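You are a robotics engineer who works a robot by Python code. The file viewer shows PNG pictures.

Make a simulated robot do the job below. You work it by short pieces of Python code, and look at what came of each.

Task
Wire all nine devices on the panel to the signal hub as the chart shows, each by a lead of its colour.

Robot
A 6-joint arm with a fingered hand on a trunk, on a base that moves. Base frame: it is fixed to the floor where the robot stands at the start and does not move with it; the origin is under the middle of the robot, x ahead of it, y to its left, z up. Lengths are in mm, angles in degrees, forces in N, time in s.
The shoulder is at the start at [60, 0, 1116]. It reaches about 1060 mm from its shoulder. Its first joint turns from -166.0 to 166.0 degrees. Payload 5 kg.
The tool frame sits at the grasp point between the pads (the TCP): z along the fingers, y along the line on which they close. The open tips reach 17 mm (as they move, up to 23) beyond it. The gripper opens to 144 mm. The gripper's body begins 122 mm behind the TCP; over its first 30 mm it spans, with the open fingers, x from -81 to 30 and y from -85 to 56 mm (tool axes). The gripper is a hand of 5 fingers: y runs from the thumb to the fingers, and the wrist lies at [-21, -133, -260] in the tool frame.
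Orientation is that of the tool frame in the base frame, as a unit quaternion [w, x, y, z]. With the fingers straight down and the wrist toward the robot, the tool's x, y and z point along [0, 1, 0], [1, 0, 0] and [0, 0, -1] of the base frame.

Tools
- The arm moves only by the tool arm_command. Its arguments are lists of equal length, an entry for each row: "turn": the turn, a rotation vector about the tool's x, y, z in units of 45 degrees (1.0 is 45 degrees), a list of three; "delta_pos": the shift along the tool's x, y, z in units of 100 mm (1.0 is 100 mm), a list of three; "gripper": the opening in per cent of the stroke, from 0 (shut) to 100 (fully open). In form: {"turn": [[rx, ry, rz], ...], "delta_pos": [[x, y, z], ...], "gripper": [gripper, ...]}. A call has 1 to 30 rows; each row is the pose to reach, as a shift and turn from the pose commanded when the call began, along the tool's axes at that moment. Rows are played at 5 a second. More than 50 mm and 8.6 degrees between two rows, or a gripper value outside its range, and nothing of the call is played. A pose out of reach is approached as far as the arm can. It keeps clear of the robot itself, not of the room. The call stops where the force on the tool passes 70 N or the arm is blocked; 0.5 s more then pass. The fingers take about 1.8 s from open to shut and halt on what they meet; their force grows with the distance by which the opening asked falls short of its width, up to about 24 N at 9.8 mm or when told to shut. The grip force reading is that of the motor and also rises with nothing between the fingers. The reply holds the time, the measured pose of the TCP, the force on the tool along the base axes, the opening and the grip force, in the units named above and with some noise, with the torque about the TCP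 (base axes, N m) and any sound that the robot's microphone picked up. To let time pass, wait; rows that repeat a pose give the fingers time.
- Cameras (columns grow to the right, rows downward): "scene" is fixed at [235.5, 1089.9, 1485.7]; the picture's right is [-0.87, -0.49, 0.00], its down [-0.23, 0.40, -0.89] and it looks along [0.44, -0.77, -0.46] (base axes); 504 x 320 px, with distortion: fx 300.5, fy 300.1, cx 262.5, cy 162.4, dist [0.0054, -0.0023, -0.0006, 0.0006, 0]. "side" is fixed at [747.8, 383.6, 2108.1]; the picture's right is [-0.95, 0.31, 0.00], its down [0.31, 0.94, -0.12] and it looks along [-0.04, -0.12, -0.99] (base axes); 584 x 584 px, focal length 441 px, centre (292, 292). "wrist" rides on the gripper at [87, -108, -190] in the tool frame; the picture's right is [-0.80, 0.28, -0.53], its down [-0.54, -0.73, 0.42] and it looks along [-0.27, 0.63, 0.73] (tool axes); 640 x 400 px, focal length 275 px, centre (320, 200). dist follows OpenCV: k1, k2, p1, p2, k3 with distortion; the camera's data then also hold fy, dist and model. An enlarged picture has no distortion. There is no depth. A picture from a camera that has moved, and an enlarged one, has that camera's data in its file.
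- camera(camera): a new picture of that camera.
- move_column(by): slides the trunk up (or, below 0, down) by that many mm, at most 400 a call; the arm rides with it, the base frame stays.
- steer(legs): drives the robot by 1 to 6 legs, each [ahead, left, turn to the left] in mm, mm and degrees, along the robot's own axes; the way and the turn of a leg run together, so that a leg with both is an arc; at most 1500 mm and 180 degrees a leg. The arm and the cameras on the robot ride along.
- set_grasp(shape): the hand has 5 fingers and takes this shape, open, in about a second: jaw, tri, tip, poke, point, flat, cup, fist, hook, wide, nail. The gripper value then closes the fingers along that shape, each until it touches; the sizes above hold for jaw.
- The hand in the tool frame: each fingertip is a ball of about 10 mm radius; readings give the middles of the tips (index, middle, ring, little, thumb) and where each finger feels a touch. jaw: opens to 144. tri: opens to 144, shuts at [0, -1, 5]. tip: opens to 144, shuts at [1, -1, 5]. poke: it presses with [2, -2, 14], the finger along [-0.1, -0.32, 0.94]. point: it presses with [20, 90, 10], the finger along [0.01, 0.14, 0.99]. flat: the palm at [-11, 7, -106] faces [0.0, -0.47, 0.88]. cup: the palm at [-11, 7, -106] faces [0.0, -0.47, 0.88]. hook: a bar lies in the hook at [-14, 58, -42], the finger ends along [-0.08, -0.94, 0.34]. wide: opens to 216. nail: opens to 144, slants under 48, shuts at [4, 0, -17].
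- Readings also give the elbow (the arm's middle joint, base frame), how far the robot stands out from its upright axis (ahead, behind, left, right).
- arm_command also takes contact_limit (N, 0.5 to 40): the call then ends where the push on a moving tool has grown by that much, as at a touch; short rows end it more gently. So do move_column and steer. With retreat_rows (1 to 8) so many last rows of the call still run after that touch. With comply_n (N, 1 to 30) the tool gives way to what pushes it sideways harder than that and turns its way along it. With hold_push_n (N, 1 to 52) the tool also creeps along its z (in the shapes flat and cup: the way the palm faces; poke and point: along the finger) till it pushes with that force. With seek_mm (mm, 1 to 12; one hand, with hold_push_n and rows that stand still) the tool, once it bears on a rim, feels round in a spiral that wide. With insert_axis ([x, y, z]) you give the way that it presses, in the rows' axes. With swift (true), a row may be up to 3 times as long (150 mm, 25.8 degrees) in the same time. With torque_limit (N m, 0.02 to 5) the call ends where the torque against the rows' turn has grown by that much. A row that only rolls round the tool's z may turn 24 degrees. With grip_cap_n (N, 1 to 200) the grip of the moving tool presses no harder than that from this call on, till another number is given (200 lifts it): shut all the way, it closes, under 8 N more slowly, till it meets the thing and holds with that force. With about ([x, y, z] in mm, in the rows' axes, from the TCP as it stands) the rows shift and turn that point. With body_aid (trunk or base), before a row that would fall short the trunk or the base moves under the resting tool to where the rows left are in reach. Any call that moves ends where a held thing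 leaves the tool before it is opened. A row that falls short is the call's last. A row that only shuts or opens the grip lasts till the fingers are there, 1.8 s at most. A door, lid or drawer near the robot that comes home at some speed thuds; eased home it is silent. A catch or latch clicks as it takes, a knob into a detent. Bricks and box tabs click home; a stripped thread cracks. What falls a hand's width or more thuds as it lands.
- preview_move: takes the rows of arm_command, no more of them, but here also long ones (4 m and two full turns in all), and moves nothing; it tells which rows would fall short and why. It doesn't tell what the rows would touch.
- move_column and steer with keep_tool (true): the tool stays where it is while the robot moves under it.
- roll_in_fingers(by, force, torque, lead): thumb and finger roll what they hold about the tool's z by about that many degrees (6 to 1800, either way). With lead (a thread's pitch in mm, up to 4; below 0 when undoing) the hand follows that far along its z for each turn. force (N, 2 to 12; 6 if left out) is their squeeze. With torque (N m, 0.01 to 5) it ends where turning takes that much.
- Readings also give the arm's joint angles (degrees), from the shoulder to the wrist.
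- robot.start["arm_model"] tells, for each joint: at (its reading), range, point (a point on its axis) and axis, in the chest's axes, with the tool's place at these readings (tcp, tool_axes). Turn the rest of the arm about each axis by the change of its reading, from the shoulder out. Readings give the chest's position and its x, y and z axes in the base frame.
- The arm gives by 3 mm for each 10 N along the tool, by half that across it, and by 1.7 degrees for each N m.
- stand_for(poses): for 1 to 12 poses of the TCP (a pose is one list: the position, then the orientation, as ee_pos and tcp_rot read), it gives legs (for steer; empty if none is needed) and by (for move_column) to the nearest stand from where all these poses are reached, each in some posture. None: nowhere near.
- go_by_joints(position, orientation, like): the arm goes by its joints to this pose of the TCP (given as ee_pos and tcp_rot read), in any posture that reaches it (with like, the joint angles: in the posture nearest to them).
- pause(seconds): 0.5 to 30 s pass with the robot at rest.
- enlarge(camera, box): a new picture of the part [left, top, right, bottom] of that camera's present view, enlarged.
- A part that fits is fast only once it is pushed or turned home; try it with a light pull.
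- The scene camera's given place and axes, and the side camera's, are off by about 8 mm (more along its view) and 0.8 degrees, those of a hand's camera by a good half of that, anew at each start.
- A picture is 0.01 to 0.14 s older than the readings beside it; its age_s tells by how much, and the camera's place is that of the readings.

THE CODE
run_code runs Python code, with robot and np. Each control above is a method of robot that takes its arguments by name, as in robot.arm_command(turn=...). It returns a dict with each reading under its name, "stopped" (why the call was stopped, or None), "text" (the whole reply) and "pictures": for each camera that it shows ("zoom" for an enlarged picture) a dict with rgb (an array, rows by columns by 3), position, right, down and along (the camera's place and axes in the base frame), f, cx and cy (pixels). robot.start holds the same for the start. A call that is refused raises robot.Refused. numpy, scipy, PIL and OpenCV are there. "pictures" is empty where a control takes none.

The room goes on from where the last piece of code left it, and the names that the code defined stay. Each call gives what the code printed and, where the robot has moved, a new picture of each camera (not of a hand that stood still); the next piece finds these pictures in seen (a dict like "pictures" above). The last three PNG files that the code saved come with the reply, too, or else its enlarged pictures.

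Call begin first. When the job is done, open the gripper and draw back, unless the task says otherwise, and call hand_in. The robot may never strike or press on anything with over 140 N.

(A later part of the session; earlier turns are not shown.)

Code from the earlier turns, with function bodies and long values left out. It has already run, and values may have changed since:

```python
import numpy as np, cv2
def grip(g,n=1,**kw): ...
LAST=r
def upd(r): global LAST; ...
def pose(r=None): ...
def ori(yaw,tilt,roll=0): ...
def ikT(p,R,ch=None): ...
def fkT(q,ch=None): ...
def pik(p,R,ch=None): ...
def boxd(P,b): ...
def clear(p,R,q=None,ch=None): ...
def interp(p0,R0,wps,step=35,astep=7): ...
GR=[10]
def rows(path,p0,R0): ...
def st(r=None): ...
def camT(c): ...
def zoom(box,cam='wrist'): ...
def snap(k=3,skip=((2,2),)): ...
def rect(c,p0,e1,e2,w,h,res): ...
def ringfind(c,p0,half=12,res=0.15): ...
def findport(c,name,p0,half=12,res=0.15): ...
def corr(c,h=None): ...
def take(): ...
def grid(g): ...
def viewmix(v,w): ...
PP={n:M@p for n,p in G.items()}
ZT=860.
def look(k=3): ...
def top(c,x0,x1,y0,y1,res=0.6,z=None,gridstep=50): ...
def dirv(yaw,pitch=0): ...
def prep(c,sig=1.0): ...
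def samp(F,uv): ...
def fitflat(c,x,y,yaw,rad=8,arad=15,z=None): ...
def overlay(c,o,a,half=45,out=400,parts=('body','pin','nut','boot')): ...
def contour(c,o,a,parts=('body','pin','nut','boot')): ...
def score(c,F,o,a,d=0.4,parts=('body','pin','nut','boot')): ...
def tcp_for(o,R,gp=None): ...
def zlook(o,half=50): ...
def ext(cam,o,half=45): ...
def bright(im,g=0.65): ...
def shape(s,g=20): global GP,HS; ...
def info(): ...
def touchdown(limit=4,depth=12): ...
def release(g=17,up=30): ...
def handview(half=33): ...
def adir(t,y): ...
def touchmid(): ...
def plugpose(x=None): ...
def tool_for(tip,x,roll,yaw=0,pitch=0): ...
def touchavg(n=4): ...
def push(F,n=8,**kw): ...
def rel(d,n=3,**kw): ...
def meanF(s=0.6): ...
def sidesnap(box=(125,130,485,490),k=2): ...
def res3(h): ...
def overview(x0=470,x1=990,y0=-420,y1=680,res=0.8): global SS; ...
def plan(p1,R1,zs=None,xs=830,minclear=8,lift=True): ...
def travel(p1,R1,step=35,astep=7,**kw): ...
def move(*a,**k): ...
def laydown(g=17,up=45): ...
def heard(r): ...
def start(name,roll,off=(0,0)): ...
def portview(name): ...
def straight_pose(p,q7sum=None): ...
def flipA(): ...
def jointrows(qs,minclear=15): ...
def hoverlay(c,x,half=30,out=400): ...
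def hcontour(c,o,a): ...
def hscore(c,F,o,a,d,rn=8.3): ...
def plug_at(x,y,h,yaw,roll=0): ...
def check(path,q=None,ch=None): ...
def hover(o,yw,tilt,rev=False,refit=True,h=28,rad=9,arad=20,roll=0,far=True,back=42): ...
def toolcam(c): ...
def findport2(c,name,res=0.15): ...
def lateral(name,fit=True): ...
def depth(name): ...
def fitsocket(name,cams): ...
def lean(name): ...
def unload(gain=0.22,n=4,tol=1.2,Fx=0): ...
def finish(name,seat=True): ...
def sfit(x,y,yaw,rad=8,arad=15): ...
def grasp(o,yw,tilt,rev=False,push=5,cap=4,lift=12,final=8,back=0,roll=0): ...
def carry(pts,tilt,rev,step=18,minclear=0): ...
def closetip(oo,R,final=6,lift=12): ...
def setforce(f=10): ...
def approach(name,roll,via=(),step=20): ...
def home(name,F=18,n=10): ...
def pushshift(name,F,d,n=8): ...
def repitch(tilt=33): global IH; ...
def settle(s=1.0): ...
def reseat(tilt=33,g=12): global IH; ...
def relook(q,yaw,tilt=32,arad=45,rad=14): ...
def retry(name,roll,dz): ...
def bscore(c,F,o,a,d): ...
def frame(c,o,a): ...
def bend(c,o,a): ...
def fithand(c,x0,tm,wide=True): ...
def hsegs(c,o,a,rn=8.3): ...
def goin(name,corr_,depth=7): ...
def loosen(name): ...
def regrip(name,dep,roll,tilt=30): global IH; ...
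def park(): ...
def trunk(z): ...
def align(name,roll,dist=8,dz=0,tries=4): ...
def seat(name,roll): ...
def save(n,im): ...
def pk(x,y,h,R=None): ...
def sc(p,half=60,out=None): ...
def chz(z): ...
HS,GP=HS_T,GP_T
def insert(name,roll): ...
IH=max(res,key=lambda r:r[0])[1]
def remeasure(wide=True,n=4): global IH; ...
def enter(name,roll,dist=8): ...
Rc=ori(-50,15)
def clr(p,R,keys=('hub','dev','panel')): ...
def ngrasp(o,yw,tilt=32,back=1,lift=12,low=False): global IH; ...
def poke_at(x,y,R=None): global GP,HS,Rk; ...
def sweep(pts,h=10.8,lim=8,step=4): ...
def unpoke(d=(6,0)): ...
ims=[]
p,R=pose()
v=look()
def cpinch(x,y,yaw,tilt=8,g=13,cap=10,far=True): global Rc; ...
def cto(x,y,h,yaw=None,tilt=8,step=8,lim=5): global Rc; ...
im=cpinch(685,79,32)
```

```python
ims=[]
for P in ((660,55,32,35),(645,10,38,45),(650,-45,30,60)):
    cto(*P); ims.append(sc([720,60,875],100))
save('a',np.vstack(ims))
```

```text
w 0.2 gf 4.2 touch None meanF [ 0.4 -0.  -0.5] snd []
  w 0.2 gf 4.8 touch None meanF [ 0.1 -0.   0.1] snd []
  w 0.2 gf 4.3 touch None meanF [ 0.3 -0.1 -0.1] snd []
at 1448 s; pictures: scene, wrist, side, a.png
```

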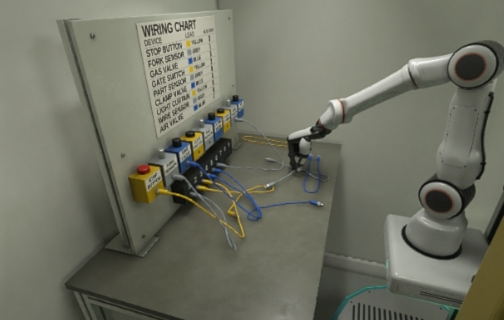

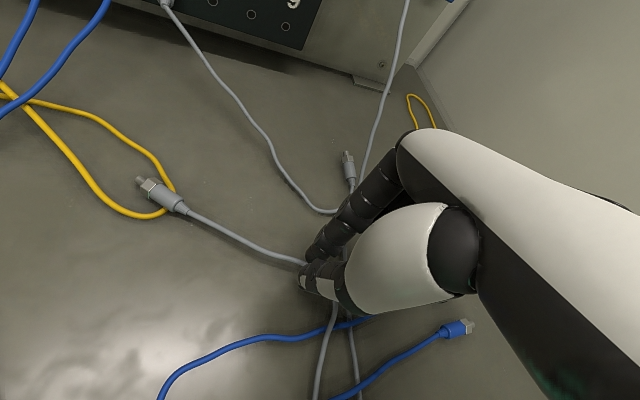

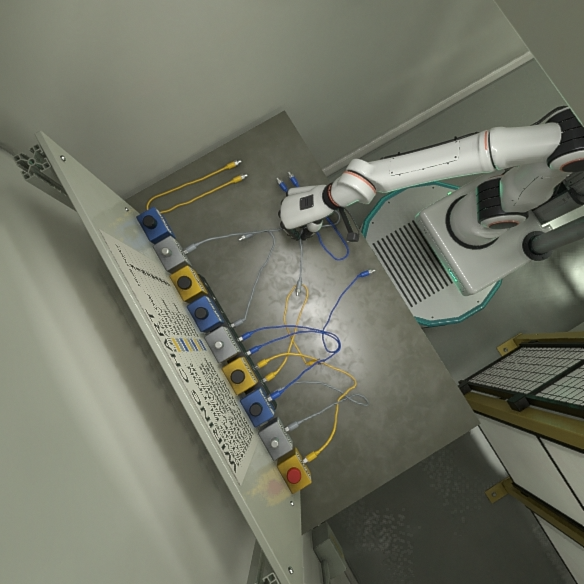

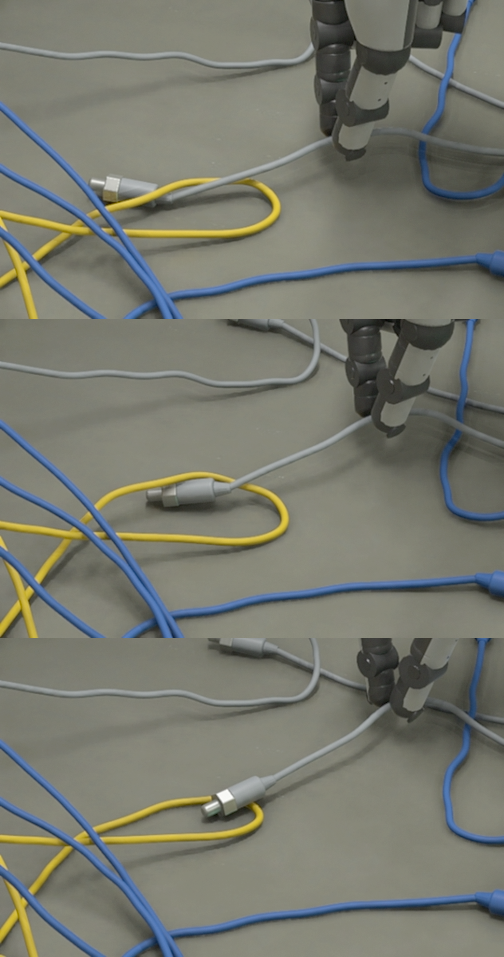

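```python
cto(645,-88,28,55); cto(645,-88,19)
i0=sc([700,0,875],110)
GR[0]=16; upd(grip(16,3)); p,R=pose(); move([(p+[0,0,60],R)],step=12,force=True); settle(0.5)
save('b',np.vstack([i0,sc([700,0,875],110)]))
travel([700,-60,1040],ori(75,10)); v=look()
save('a',top(v,540,900,-40,340,0.45))
```

```text
w 0.2 gf 4.4 touch None meanF [ 0.2  0.1 -0.3] snd []
  w 0.2 gf 4.6 touch None meanF [-0.2  0.4  0.1] snd []
at 1459 s; pictures: scene, wrist, side, b.png, a.png
```

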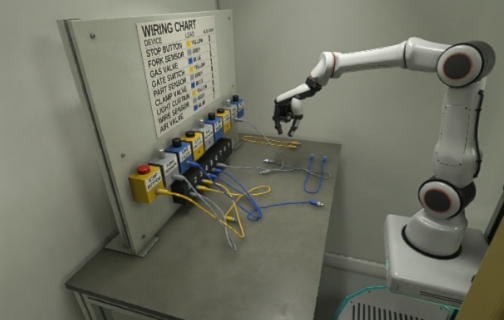

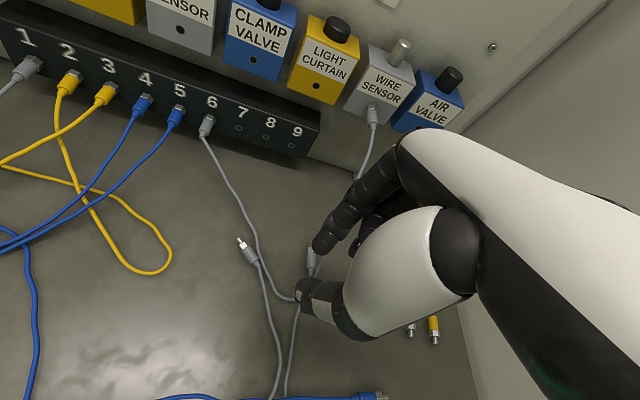

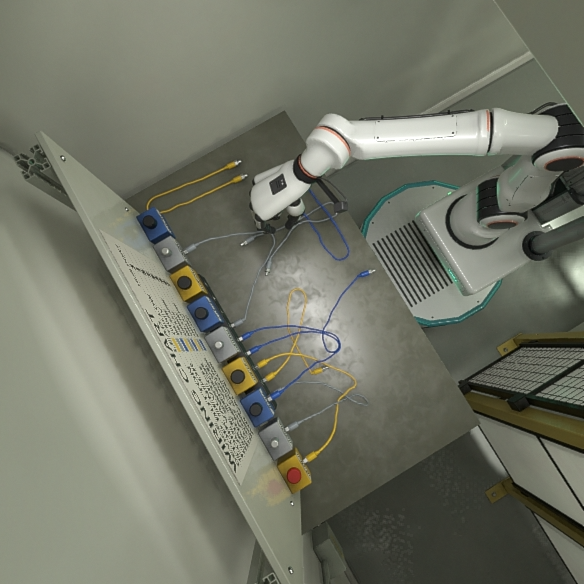

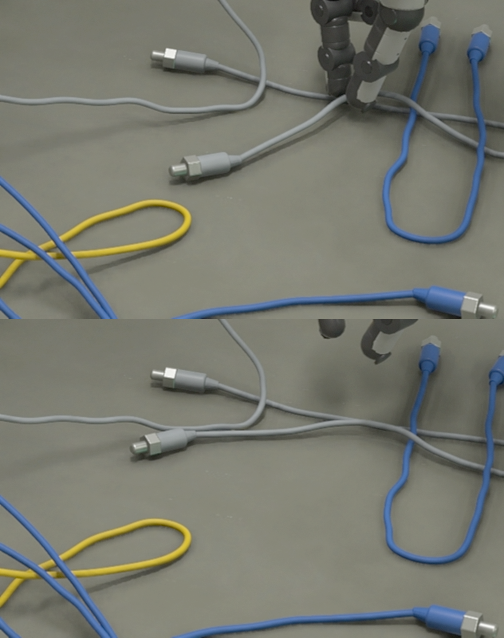

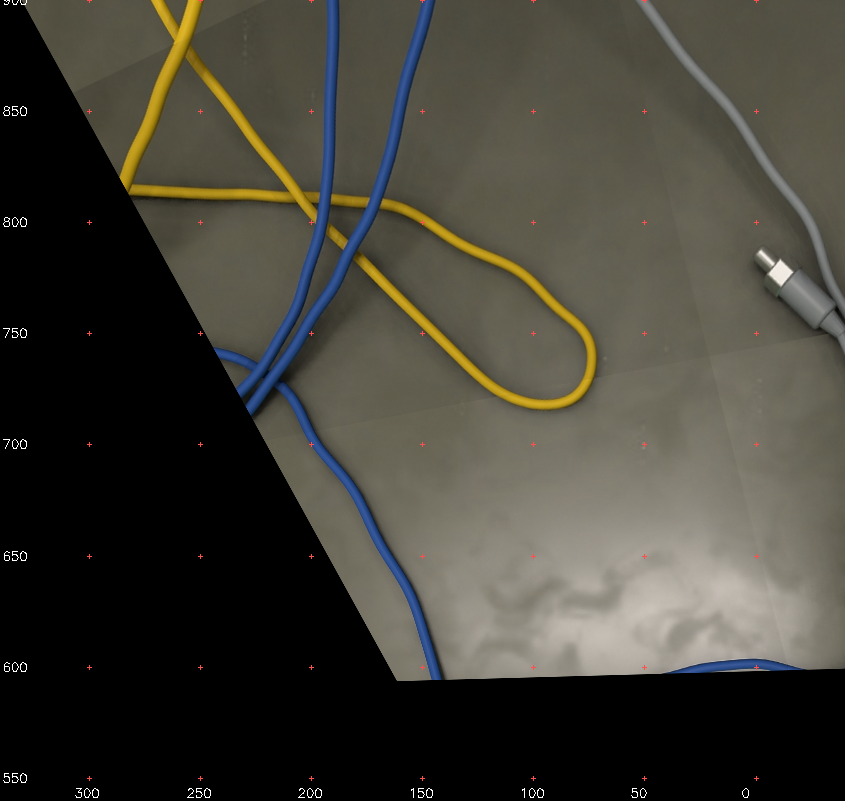

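```python
im=cpinch(782,117,66); save('a',im)
ims=[]
for P in ((750,70,30,62),(715,25,32,58)):
    cto(*P); ims.append(sc([770,160,875],130))
save('b',np.vstack(ims))
```

```text
pinch centre [784.1 117.5 872.7] None
  w 0.0 gf 10.0 touch None meanF [-0.9  0.4  2.4] snd []
  w 0.0 gf 9.2 touch None meanF [0.2 0.2 0.1] snd []
  w 0.0 gf 9.9 touch None meanF [ 0.1 -0.1  0. ] snd []
  w 0.0 gf 10.2 touch None meanF [-0.1  0.2  0.4] snd []
at 1479 s; pictures: scene, wrist, side, a.png, b.png
```

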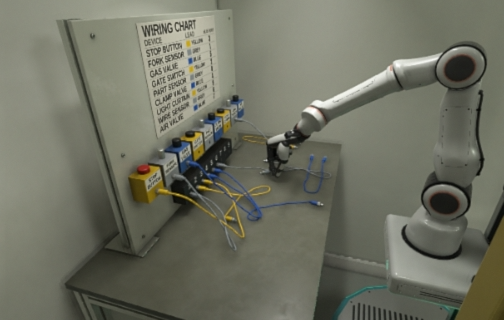

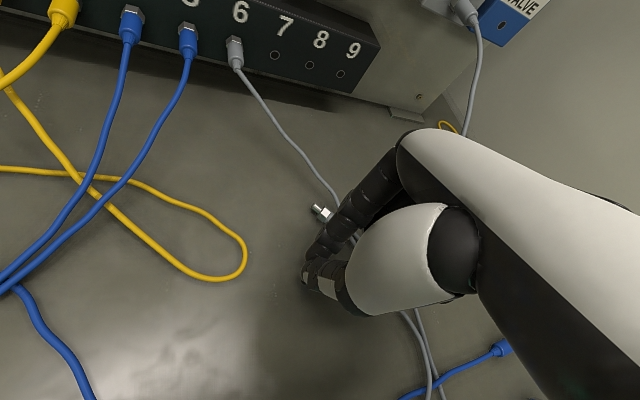

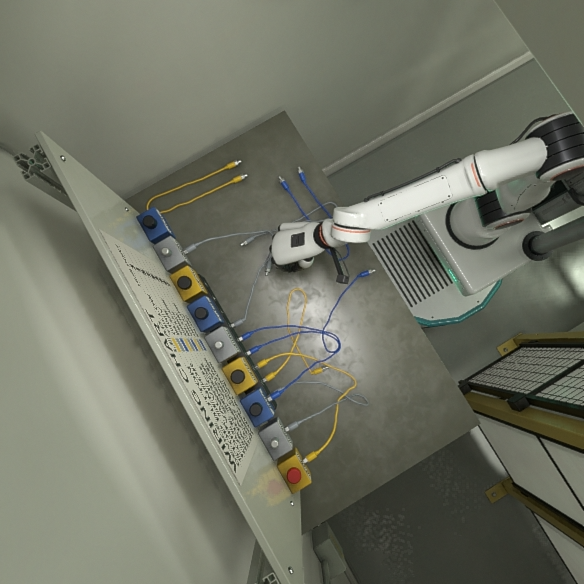

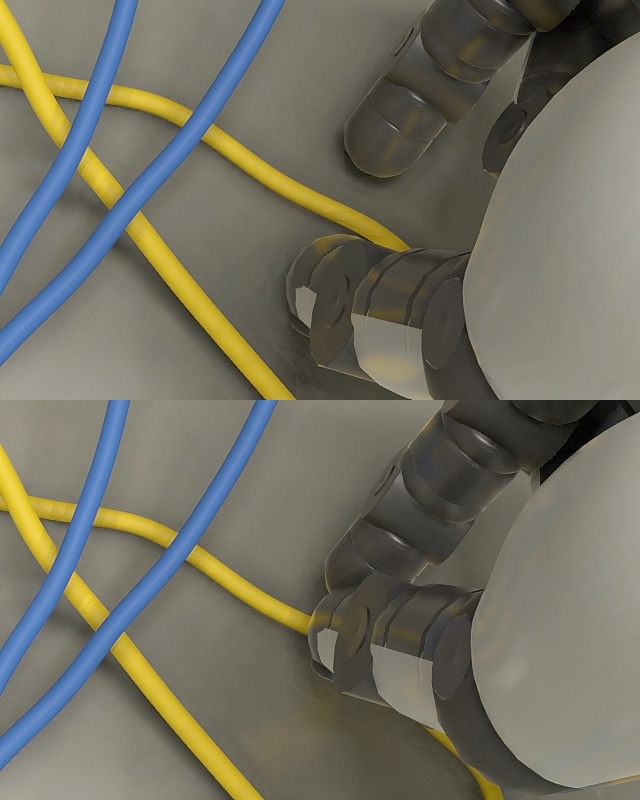

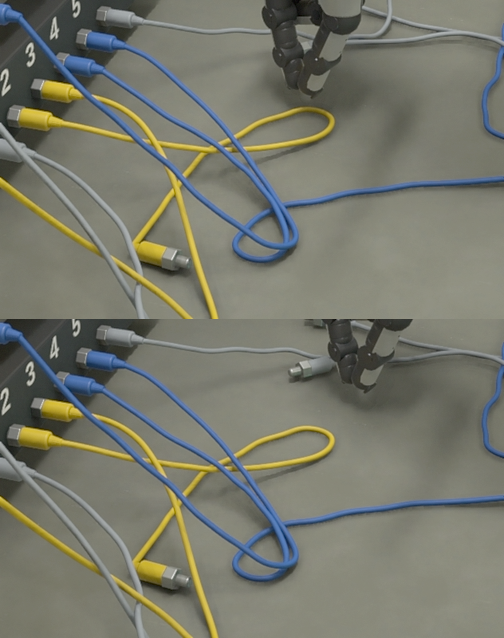

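```python
GR[0]=13
poke_at(772,137,ori(70,8))
ims=[]
for Ps in (((800,118),(812,95)),((800,62),(765,48)),):
    sweep(Ps,h=11.0); ims.append(sc([780,160,875],130))
save('b',np.vstack(ims))
```

```text
ball [771.54 136.29 868.75] 8.8
ball [813.1  96.  871.2] F [-0.3  0.1  0.7] 
ball [765.2  47.3 870. ] F [ 0.1  0.2 -0. ]
at 1498 s; pictures: scene, wrist, side, b.png
```

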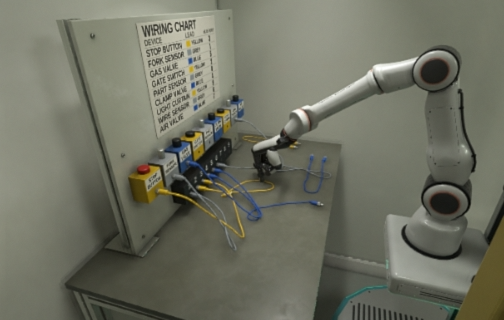

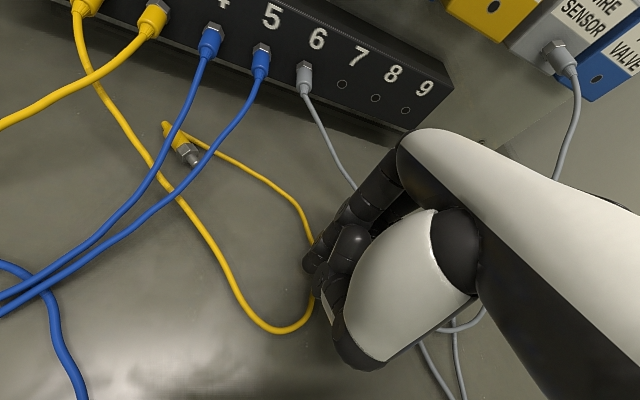

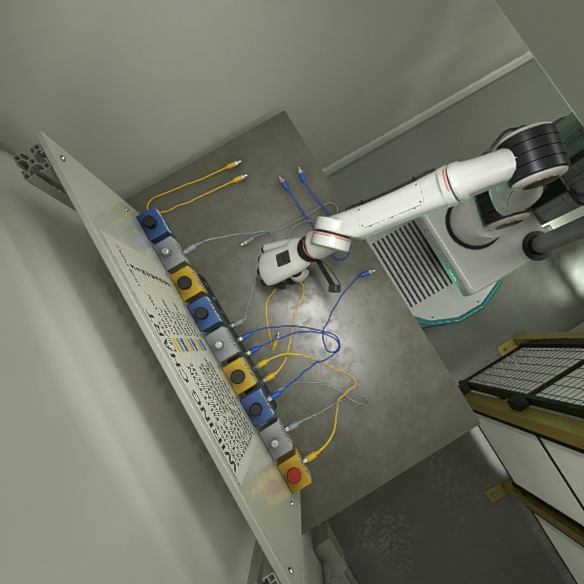

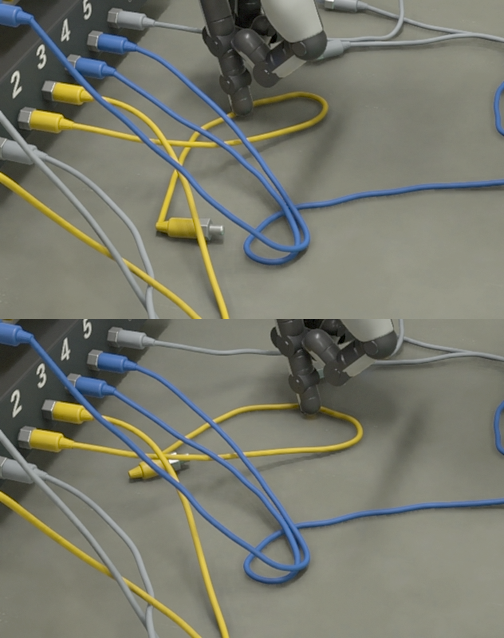

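```python
sweep(((745,15),(725,-5)),h=11.0)
p,R=pose(); move([(p+[3,5,6],R),(p+[0,0,110],R)],step=20,force=True)
p,R=pose(); move([(p+[-20,-60,20],R)],step=25,force=True); v=look()
save('a',top(v,620,920,-60,280,0.4)); save('b',sc([780,120,875],110))
```

```text
ball [722.1  -5.8 873.8] F [1.6 1.8 1.7]
at 1509 s; pictures: scene, wrist, side, a.png, b.png
```

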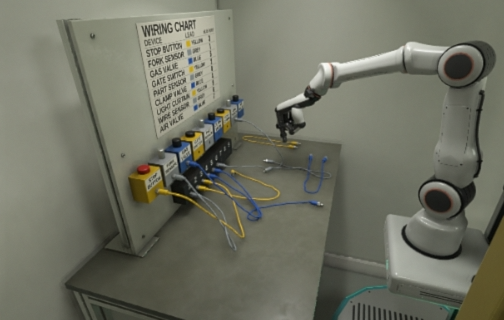

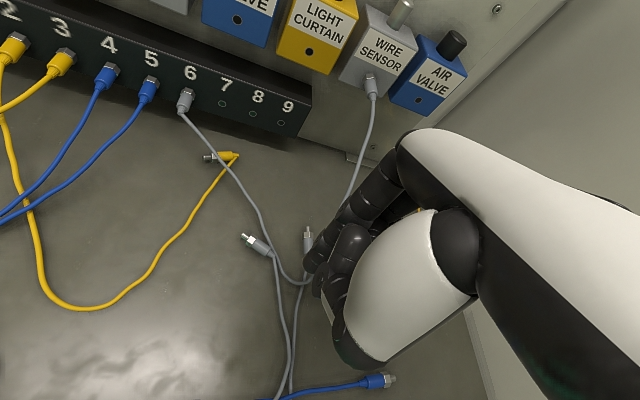

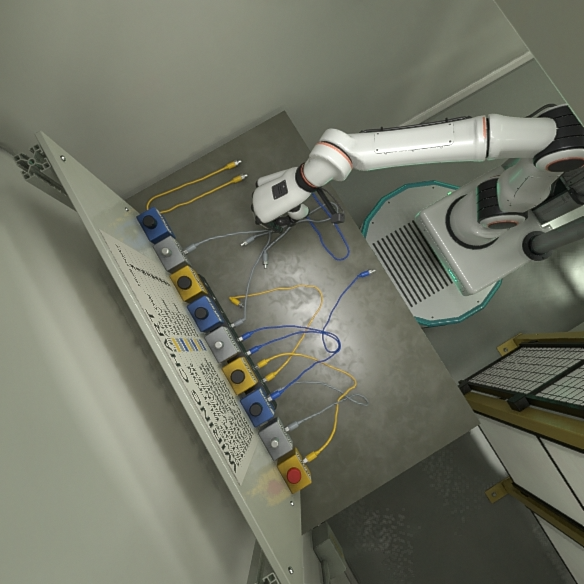

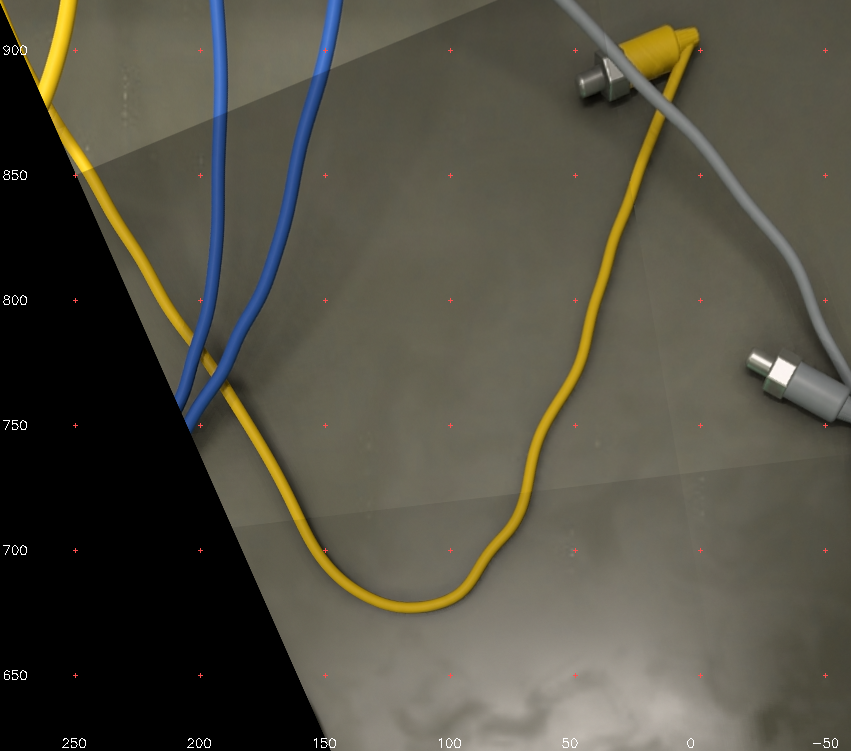

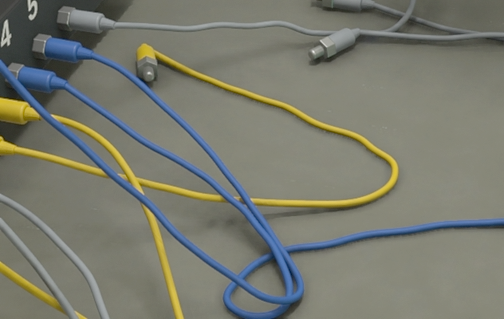

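```python
Rk=ori(95,0)
travel(pk(700,118,110)[0],Rk)
move([pk(700,118,30)],step=20,minclear=-20); settle(0.5)
move([pk(700,118,9)],step=2,force=True,contact_limit=2.5); settle(0.5)
ims=[]
for Ps in (((680,160),),((662,200),)):
    sweep(Ps,h=11.2); ims.append(sc([780,120,875],130))
save('b',np.vstack(ims))
```

```text
ball [680.1 161.5 871.7] F [-0.  -0.5  3.5] 
ball [660.7 200.5 870.2] F [ 0.3 -0.1 -0.1]
at 1526 s; pictures: scene, wrist, side, b.png
```

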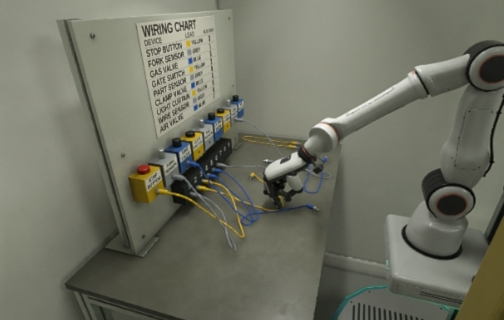

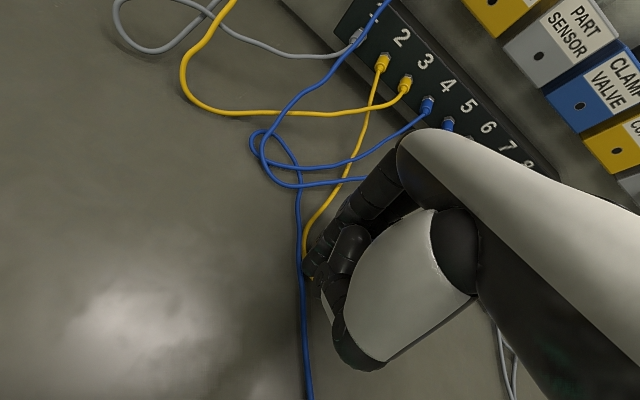

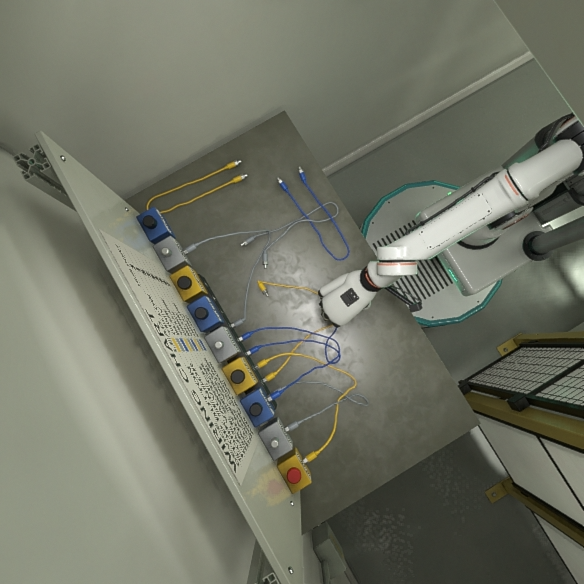

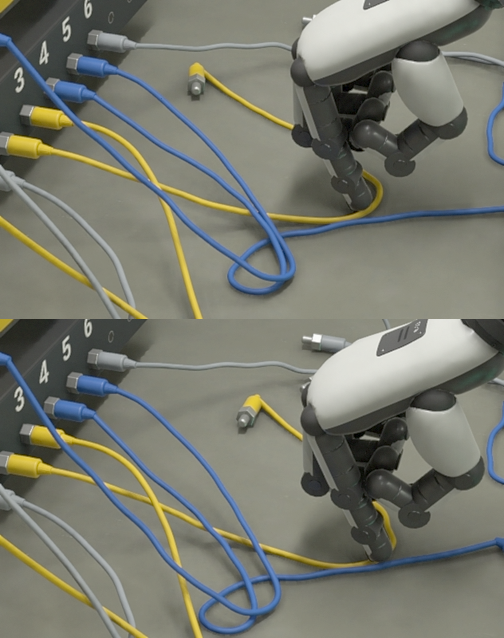

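```python
sweep(((655,235),),h=11.2)
unpoke((3,-6))
travel([690,-70,1030],ori(75,10)); v=look()
save('a',top(v,560,920,-120,300,0.5)); save('b',sc([740,120,875],140))
```

```text
ball [655.4 234.4 874.4] F [-1.8 -1.3  4.5]
at 1540 s; pictures: scene, wrist, side, a.png, b.png
```

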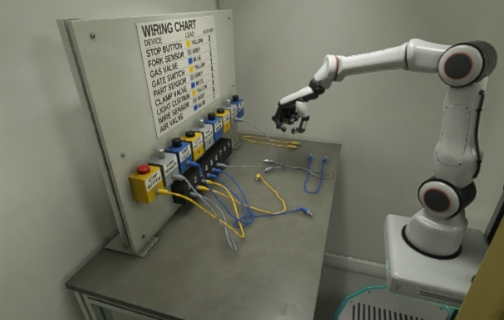

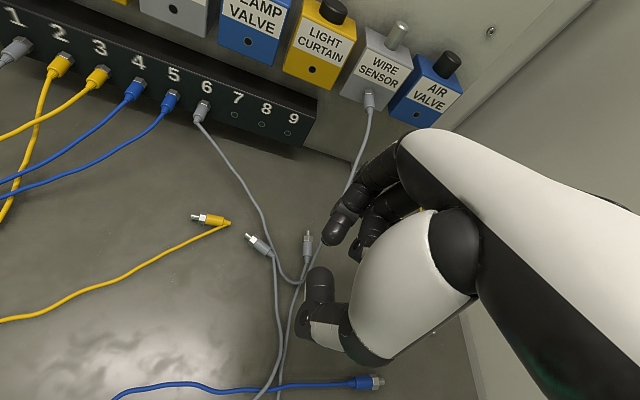

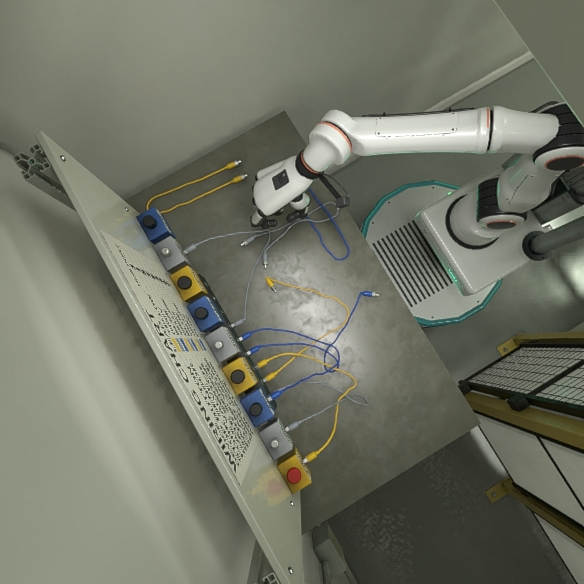

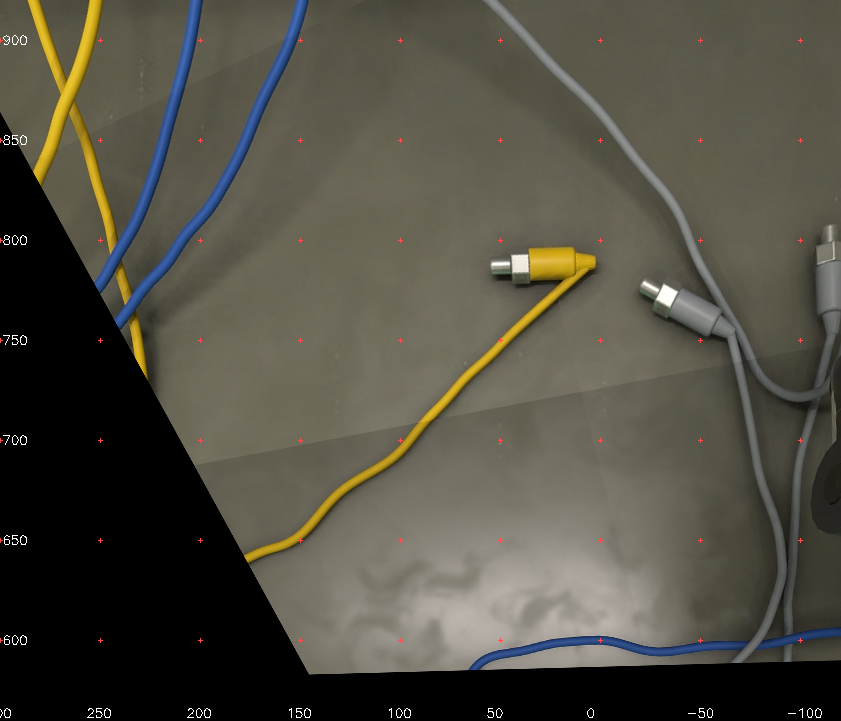

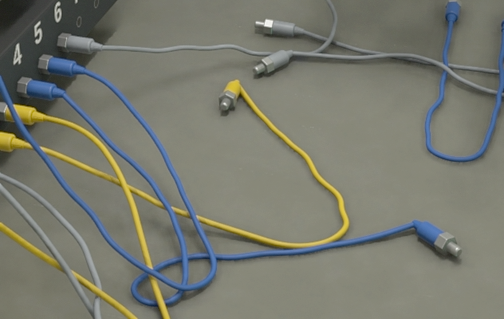

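```python
poke_at(766,52,ori(60,8))
sweep(((785,50),(800,47),(812,42)),h=12.5,step=3)
unpoke((-5,5))
travel([690,-70,1030],ori(75,10)); v=look()
save('a',top(v,660,900,-120,160,0.4))
```

```text
ball [764.66  51.99 869.94] 9.9
ball [812.3  39.4 872.6] F [ 0.1  0.1 -0.1]
at 1564 s; pictures: scene, wrist, side, a.png
```

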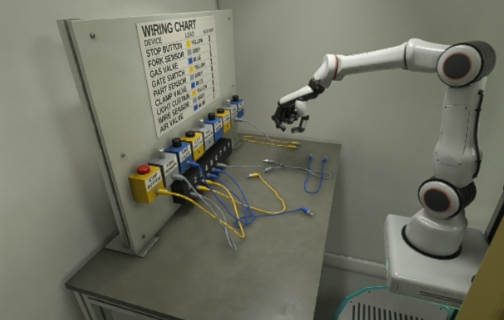

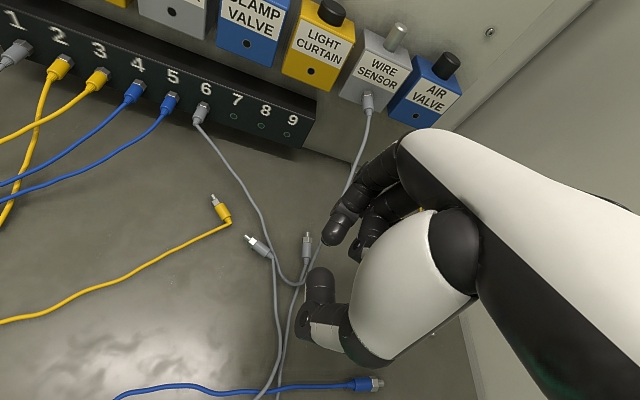

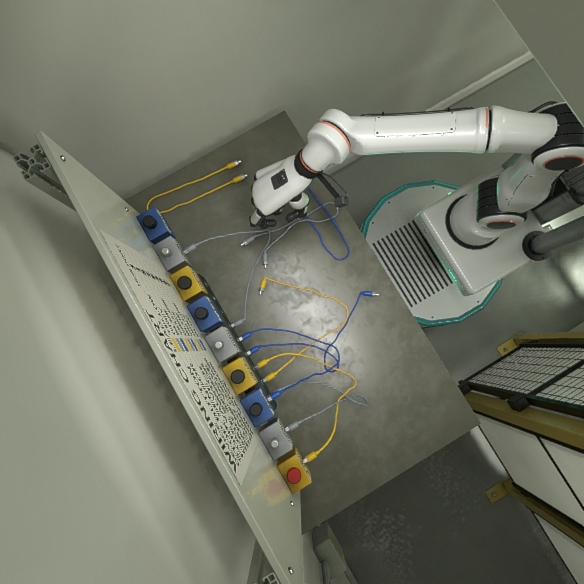

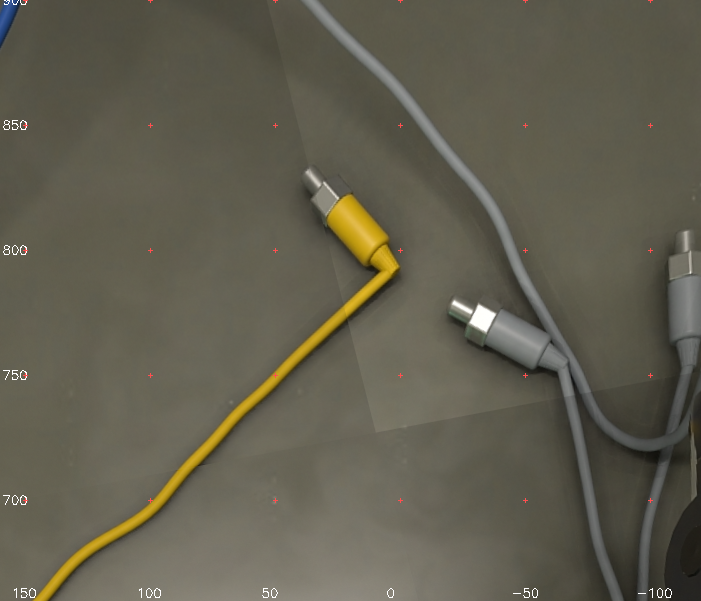

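```python
o,yw,_=fitflat(v,808,17,40,6,15); print(o,yw)
o,yw,im=hover(o,yw,27,back=30,h=30)
save('b',im); st()
ok=ngrasp(o,yw,tilt=27,back=0.5); print(ok)
if ok:
    print(setforce()); save('a',remeasure(n=3))
```

```text
[807.42  16.76 867.5 ] 40.527824597899695
fit [806.95  16.82 867.5 ] 40.6 1.24
t 1568.9 p [788.7  -1.2 879.7] F [0.1 0.2 1. ] w 22.6 gf 0.1 q [19, 12, 0, 118, 10, 6, 26]
pinch centre [807.55  15.72 874.54] err [ 0.24 -1.22] [None, None, [-45.2, 11.3, -43.1], [-69.1, 23.1, -54.6], None]
TOO HIGH
False
at 1576 s; pictures: scene, wrist, side, b.png
```

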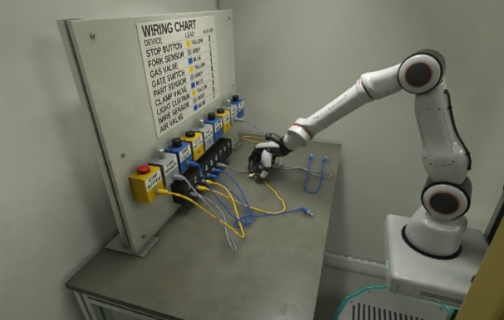

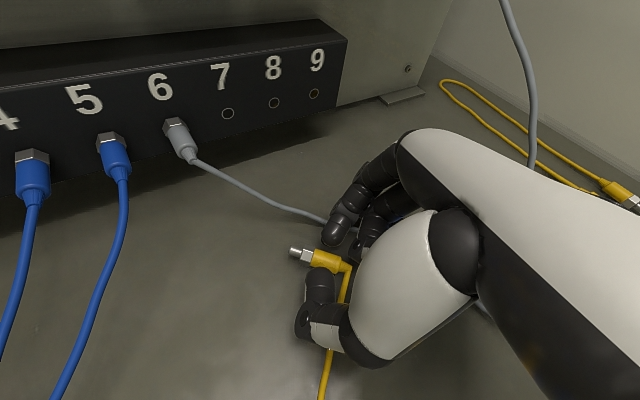

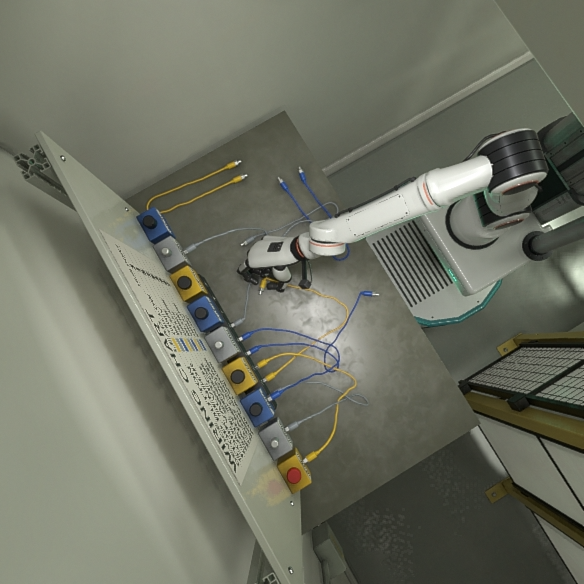

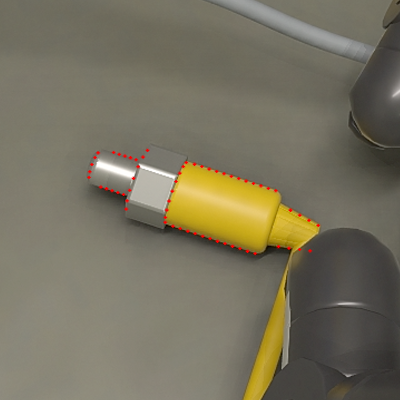

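```python
rel([0,0,14],3); settle(0.6)
c=zlook(o); o2,yw2,s_=fitflat(c,o[0],o[1],yw,4,10); print(o2,yw2,s_)
ok=ngrasp(o2,yw2-4,tilt=22.5,back=0.5); print(ok)
if ok:
    print(setforce()); save('a',remeasure(n=3))
```

```text
[806.4   16.71 867.5 ] 40.44507397870643 0.9533784568471749
pinch centre [807.03  16.36 871.96] err [ 0.79 -0.66] [[-3.3, 13.6, -7.1], None, None, None, None]
  w 5.8 gf 9.2 touch [[3.2, 4.0, -13.9], None, None, None, [2.5, -8.0, -14.6]] meanF [-0.3 -0.1 -0.4] snd []
True
9.2
  bend 5.3 +- 0.9 k 1.06 in hand [  1.74  -1.85 -12.38  20.85  -5.97] 1.0 touch [  3.35  -1.55 -14.2 ] 12.9 w 5.8 8.9
at 1594 s; pictures: scene, wrist, side, a.png
```

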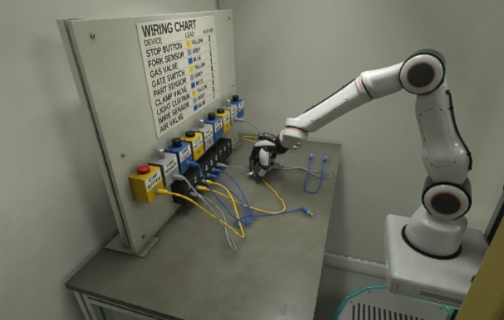

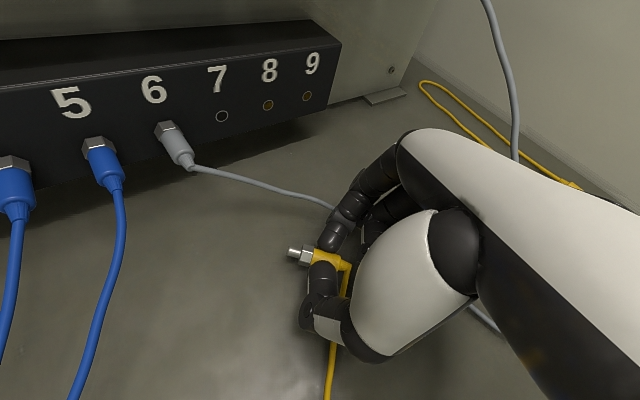

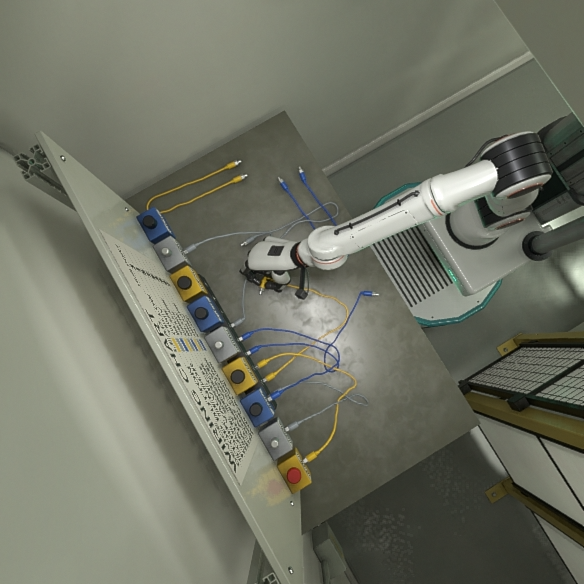

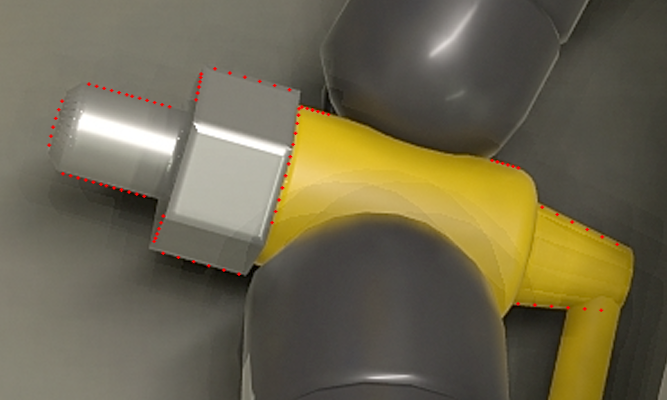

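```python
name='d4'; roll=15; yp=PP[name][1]
p,R=pose()
im0=approach(name,roll,via=[(p+[-15,0,45],R),plug_at(770,60,130,20,10),plug_at(760,150,205,5,15),plug_at(800,yp-4,210,0,15)]); save('a',im0)
save('b',sc([790,200,950],170)); info()
```

```text
bend 5.1 +- 0.7 k 1.02 in hand [  2.64  -1.63 -12.05  19.05  -2.82] 1.06 touch [  3.3  -1.5 -14. ] 13.8 w 5.4 9.2
  w 5.4 gf 9.2 touch [[3.3, 5.6, -13.9], None, None, None, [2.8, -8.9, -13.9]] meanF [-0.5 -0.3 -0.2] snd []
at 1601 s; pictures: scene, wrist, side, a.png, b.png
```

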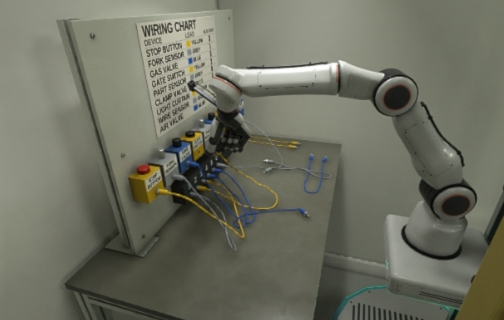

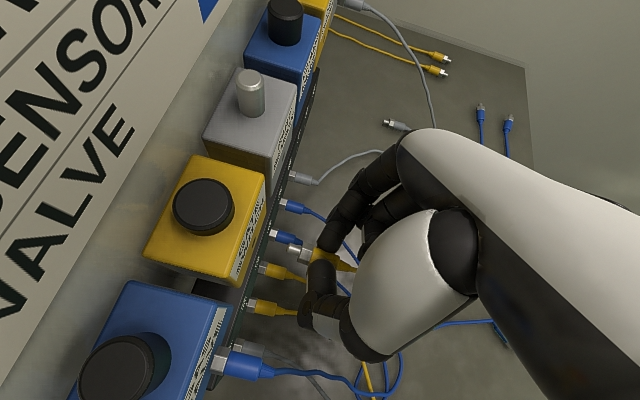

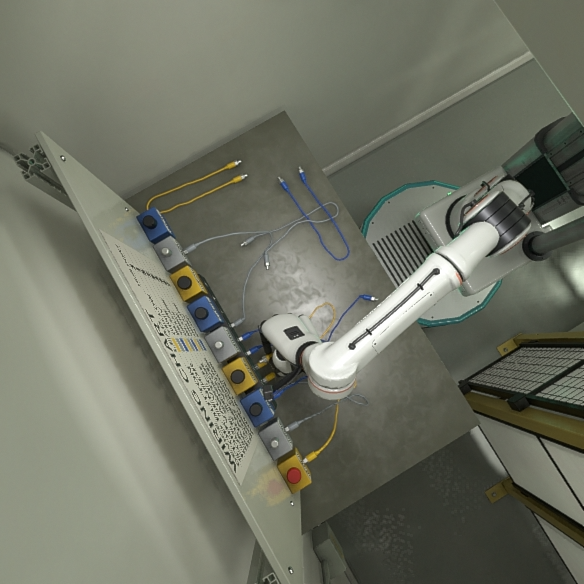

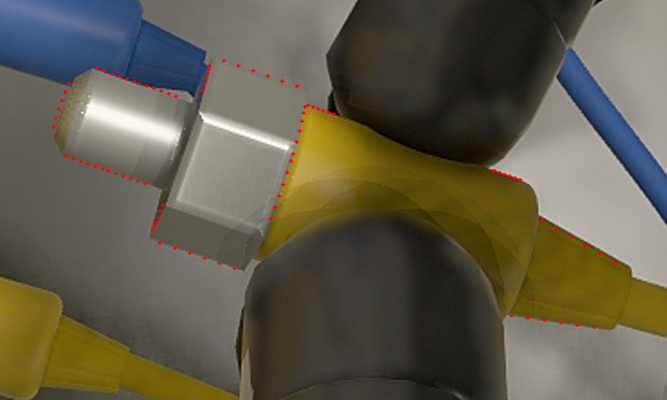

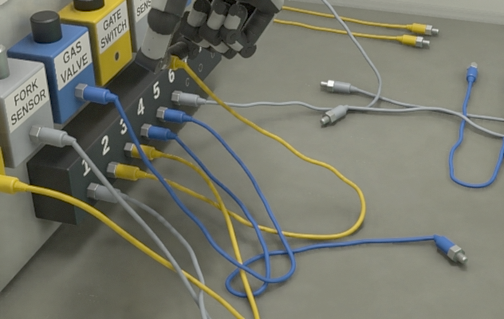

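```python
def insert(name,roll,dist=None):
    if dist is None: dist=float(np.clip(8+(26-IH[3])*3.3,8,32))
    print('clear',clr(*tool_for(PP[name]+[16,0,0],IH,roll)),clear(*tool_for(PP[name]+[16,0,0],IH,roll)))
    ok,ims=enter(name,roll,dist); print('entered',ok); info()
    if ims: save('b',np.hstack(ims))
    if not ok: save('c',portview(name)); return False
    sn=seat(name,roll); print('snap',sn)
    save('c',portview(name))
    if sn: return finish(name,seat=False)
    return False
print(insert(name,roll))
```

```text
clear [('hub', 55.6, 0), ('dev', 2.9, 3), ('panel', 19.1, 18)] (2.9, 'dev', 3)
  bend -10.7 +- 6.1 k 1.01   bend -10.7 +- 6.1 k 1.01   bend -10.7 +- 6.1 k 1.01   bend 5.7 +- 1.0 k 1.05   bend -9.8 +- 6.3 k 1.01 in hand [  2.2   -1.4  -11.94  19.54  -4.53] 0.93 touch [  3.5   -1.55 -13.8 ] 12.5 w 5.3 9.0
 lateral 1.65 along [ 0.    0.98 -0.22] score 0.98 port seen [ 0.   -1.09 -4.42] tip [-31.03   1.39  -0.9 ] dir [1.   0.03 0.  ]
after [ 5.14  1.17 -0.5 ] F [ 1.95 -0.47 -0.53] stopped []
 deepen [ 9.3   0.09 -1.5 ] [-8.06 -2.04  0.1 ] []
entered True
  w 5.0 gf 16.1 touch [[4.6, 5.3, -14.4], None, None, None, [2.0, -6.8, -13.8]] meanF [-6.5 -1.5 -0.1] snd []
 push [13.96  0.9   1.39] [-23.68  -3.89  -2.3 ] ['heard: snap'] None
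  w 4.5 gf 24.0 touch [[4.5, 5.8, -11.5], None, None, None, [3.5, -6.6, -12.0]] meanF [-20.   -3.9  -1.4] snd ['heard: snap']
snap True
 pull [ 4.55 -2.72 -0.13] moved -1.7 FAST
True
at 1621 s; pictures: scene, wrist, side, b.png, c.png
```

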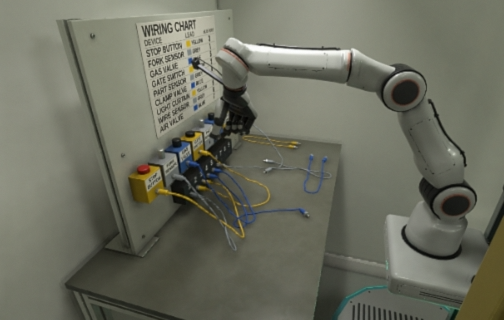

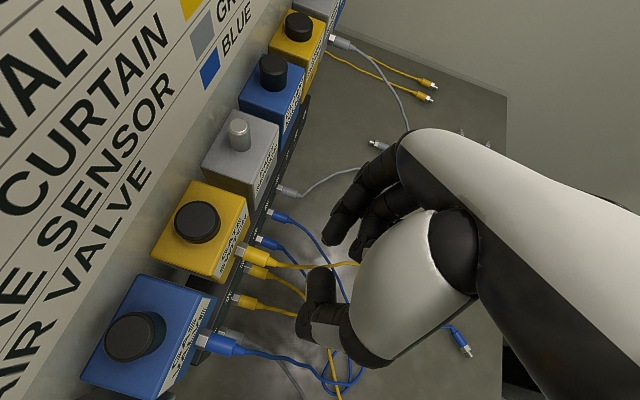

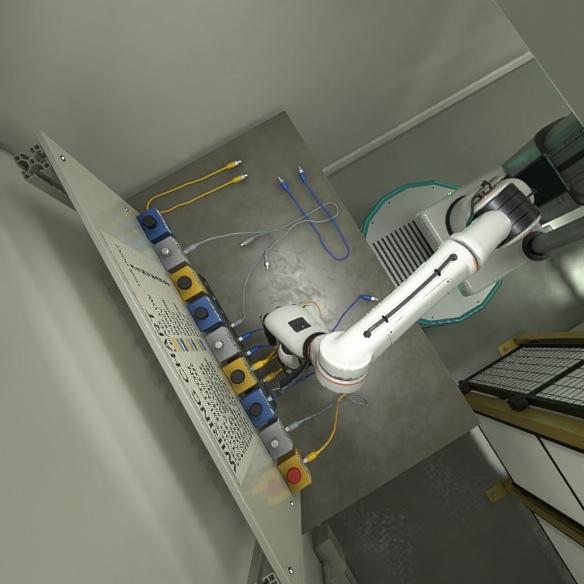

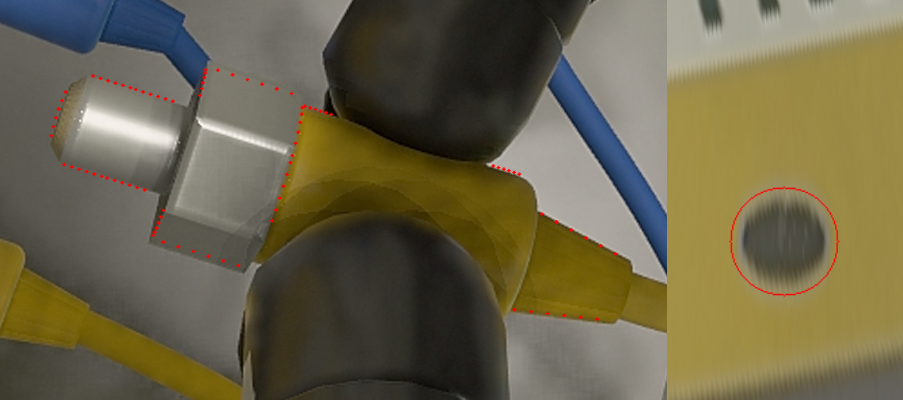

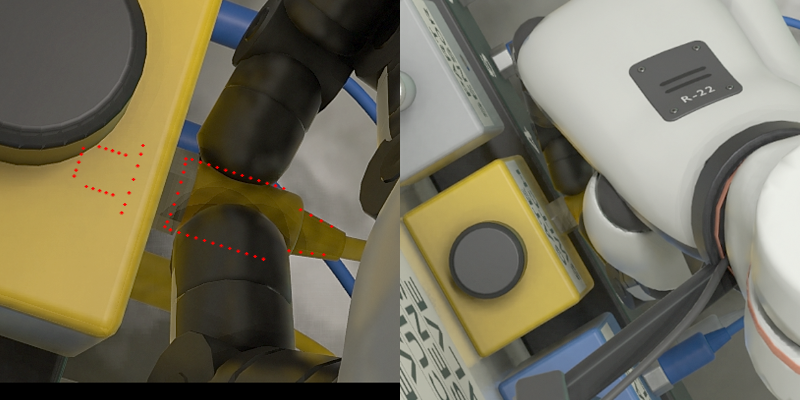

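```python
p,R=pose(); move([(p+[-70,0,20],R)],step=25)
park(); v=look()
save('a',overview(480,1000,-400,320,0.7)); save('b',top(v,490,850,-280,110,0.45))
```

```text
at 1628 s; pictures: scene, wrist, side, a.png, b.png
```

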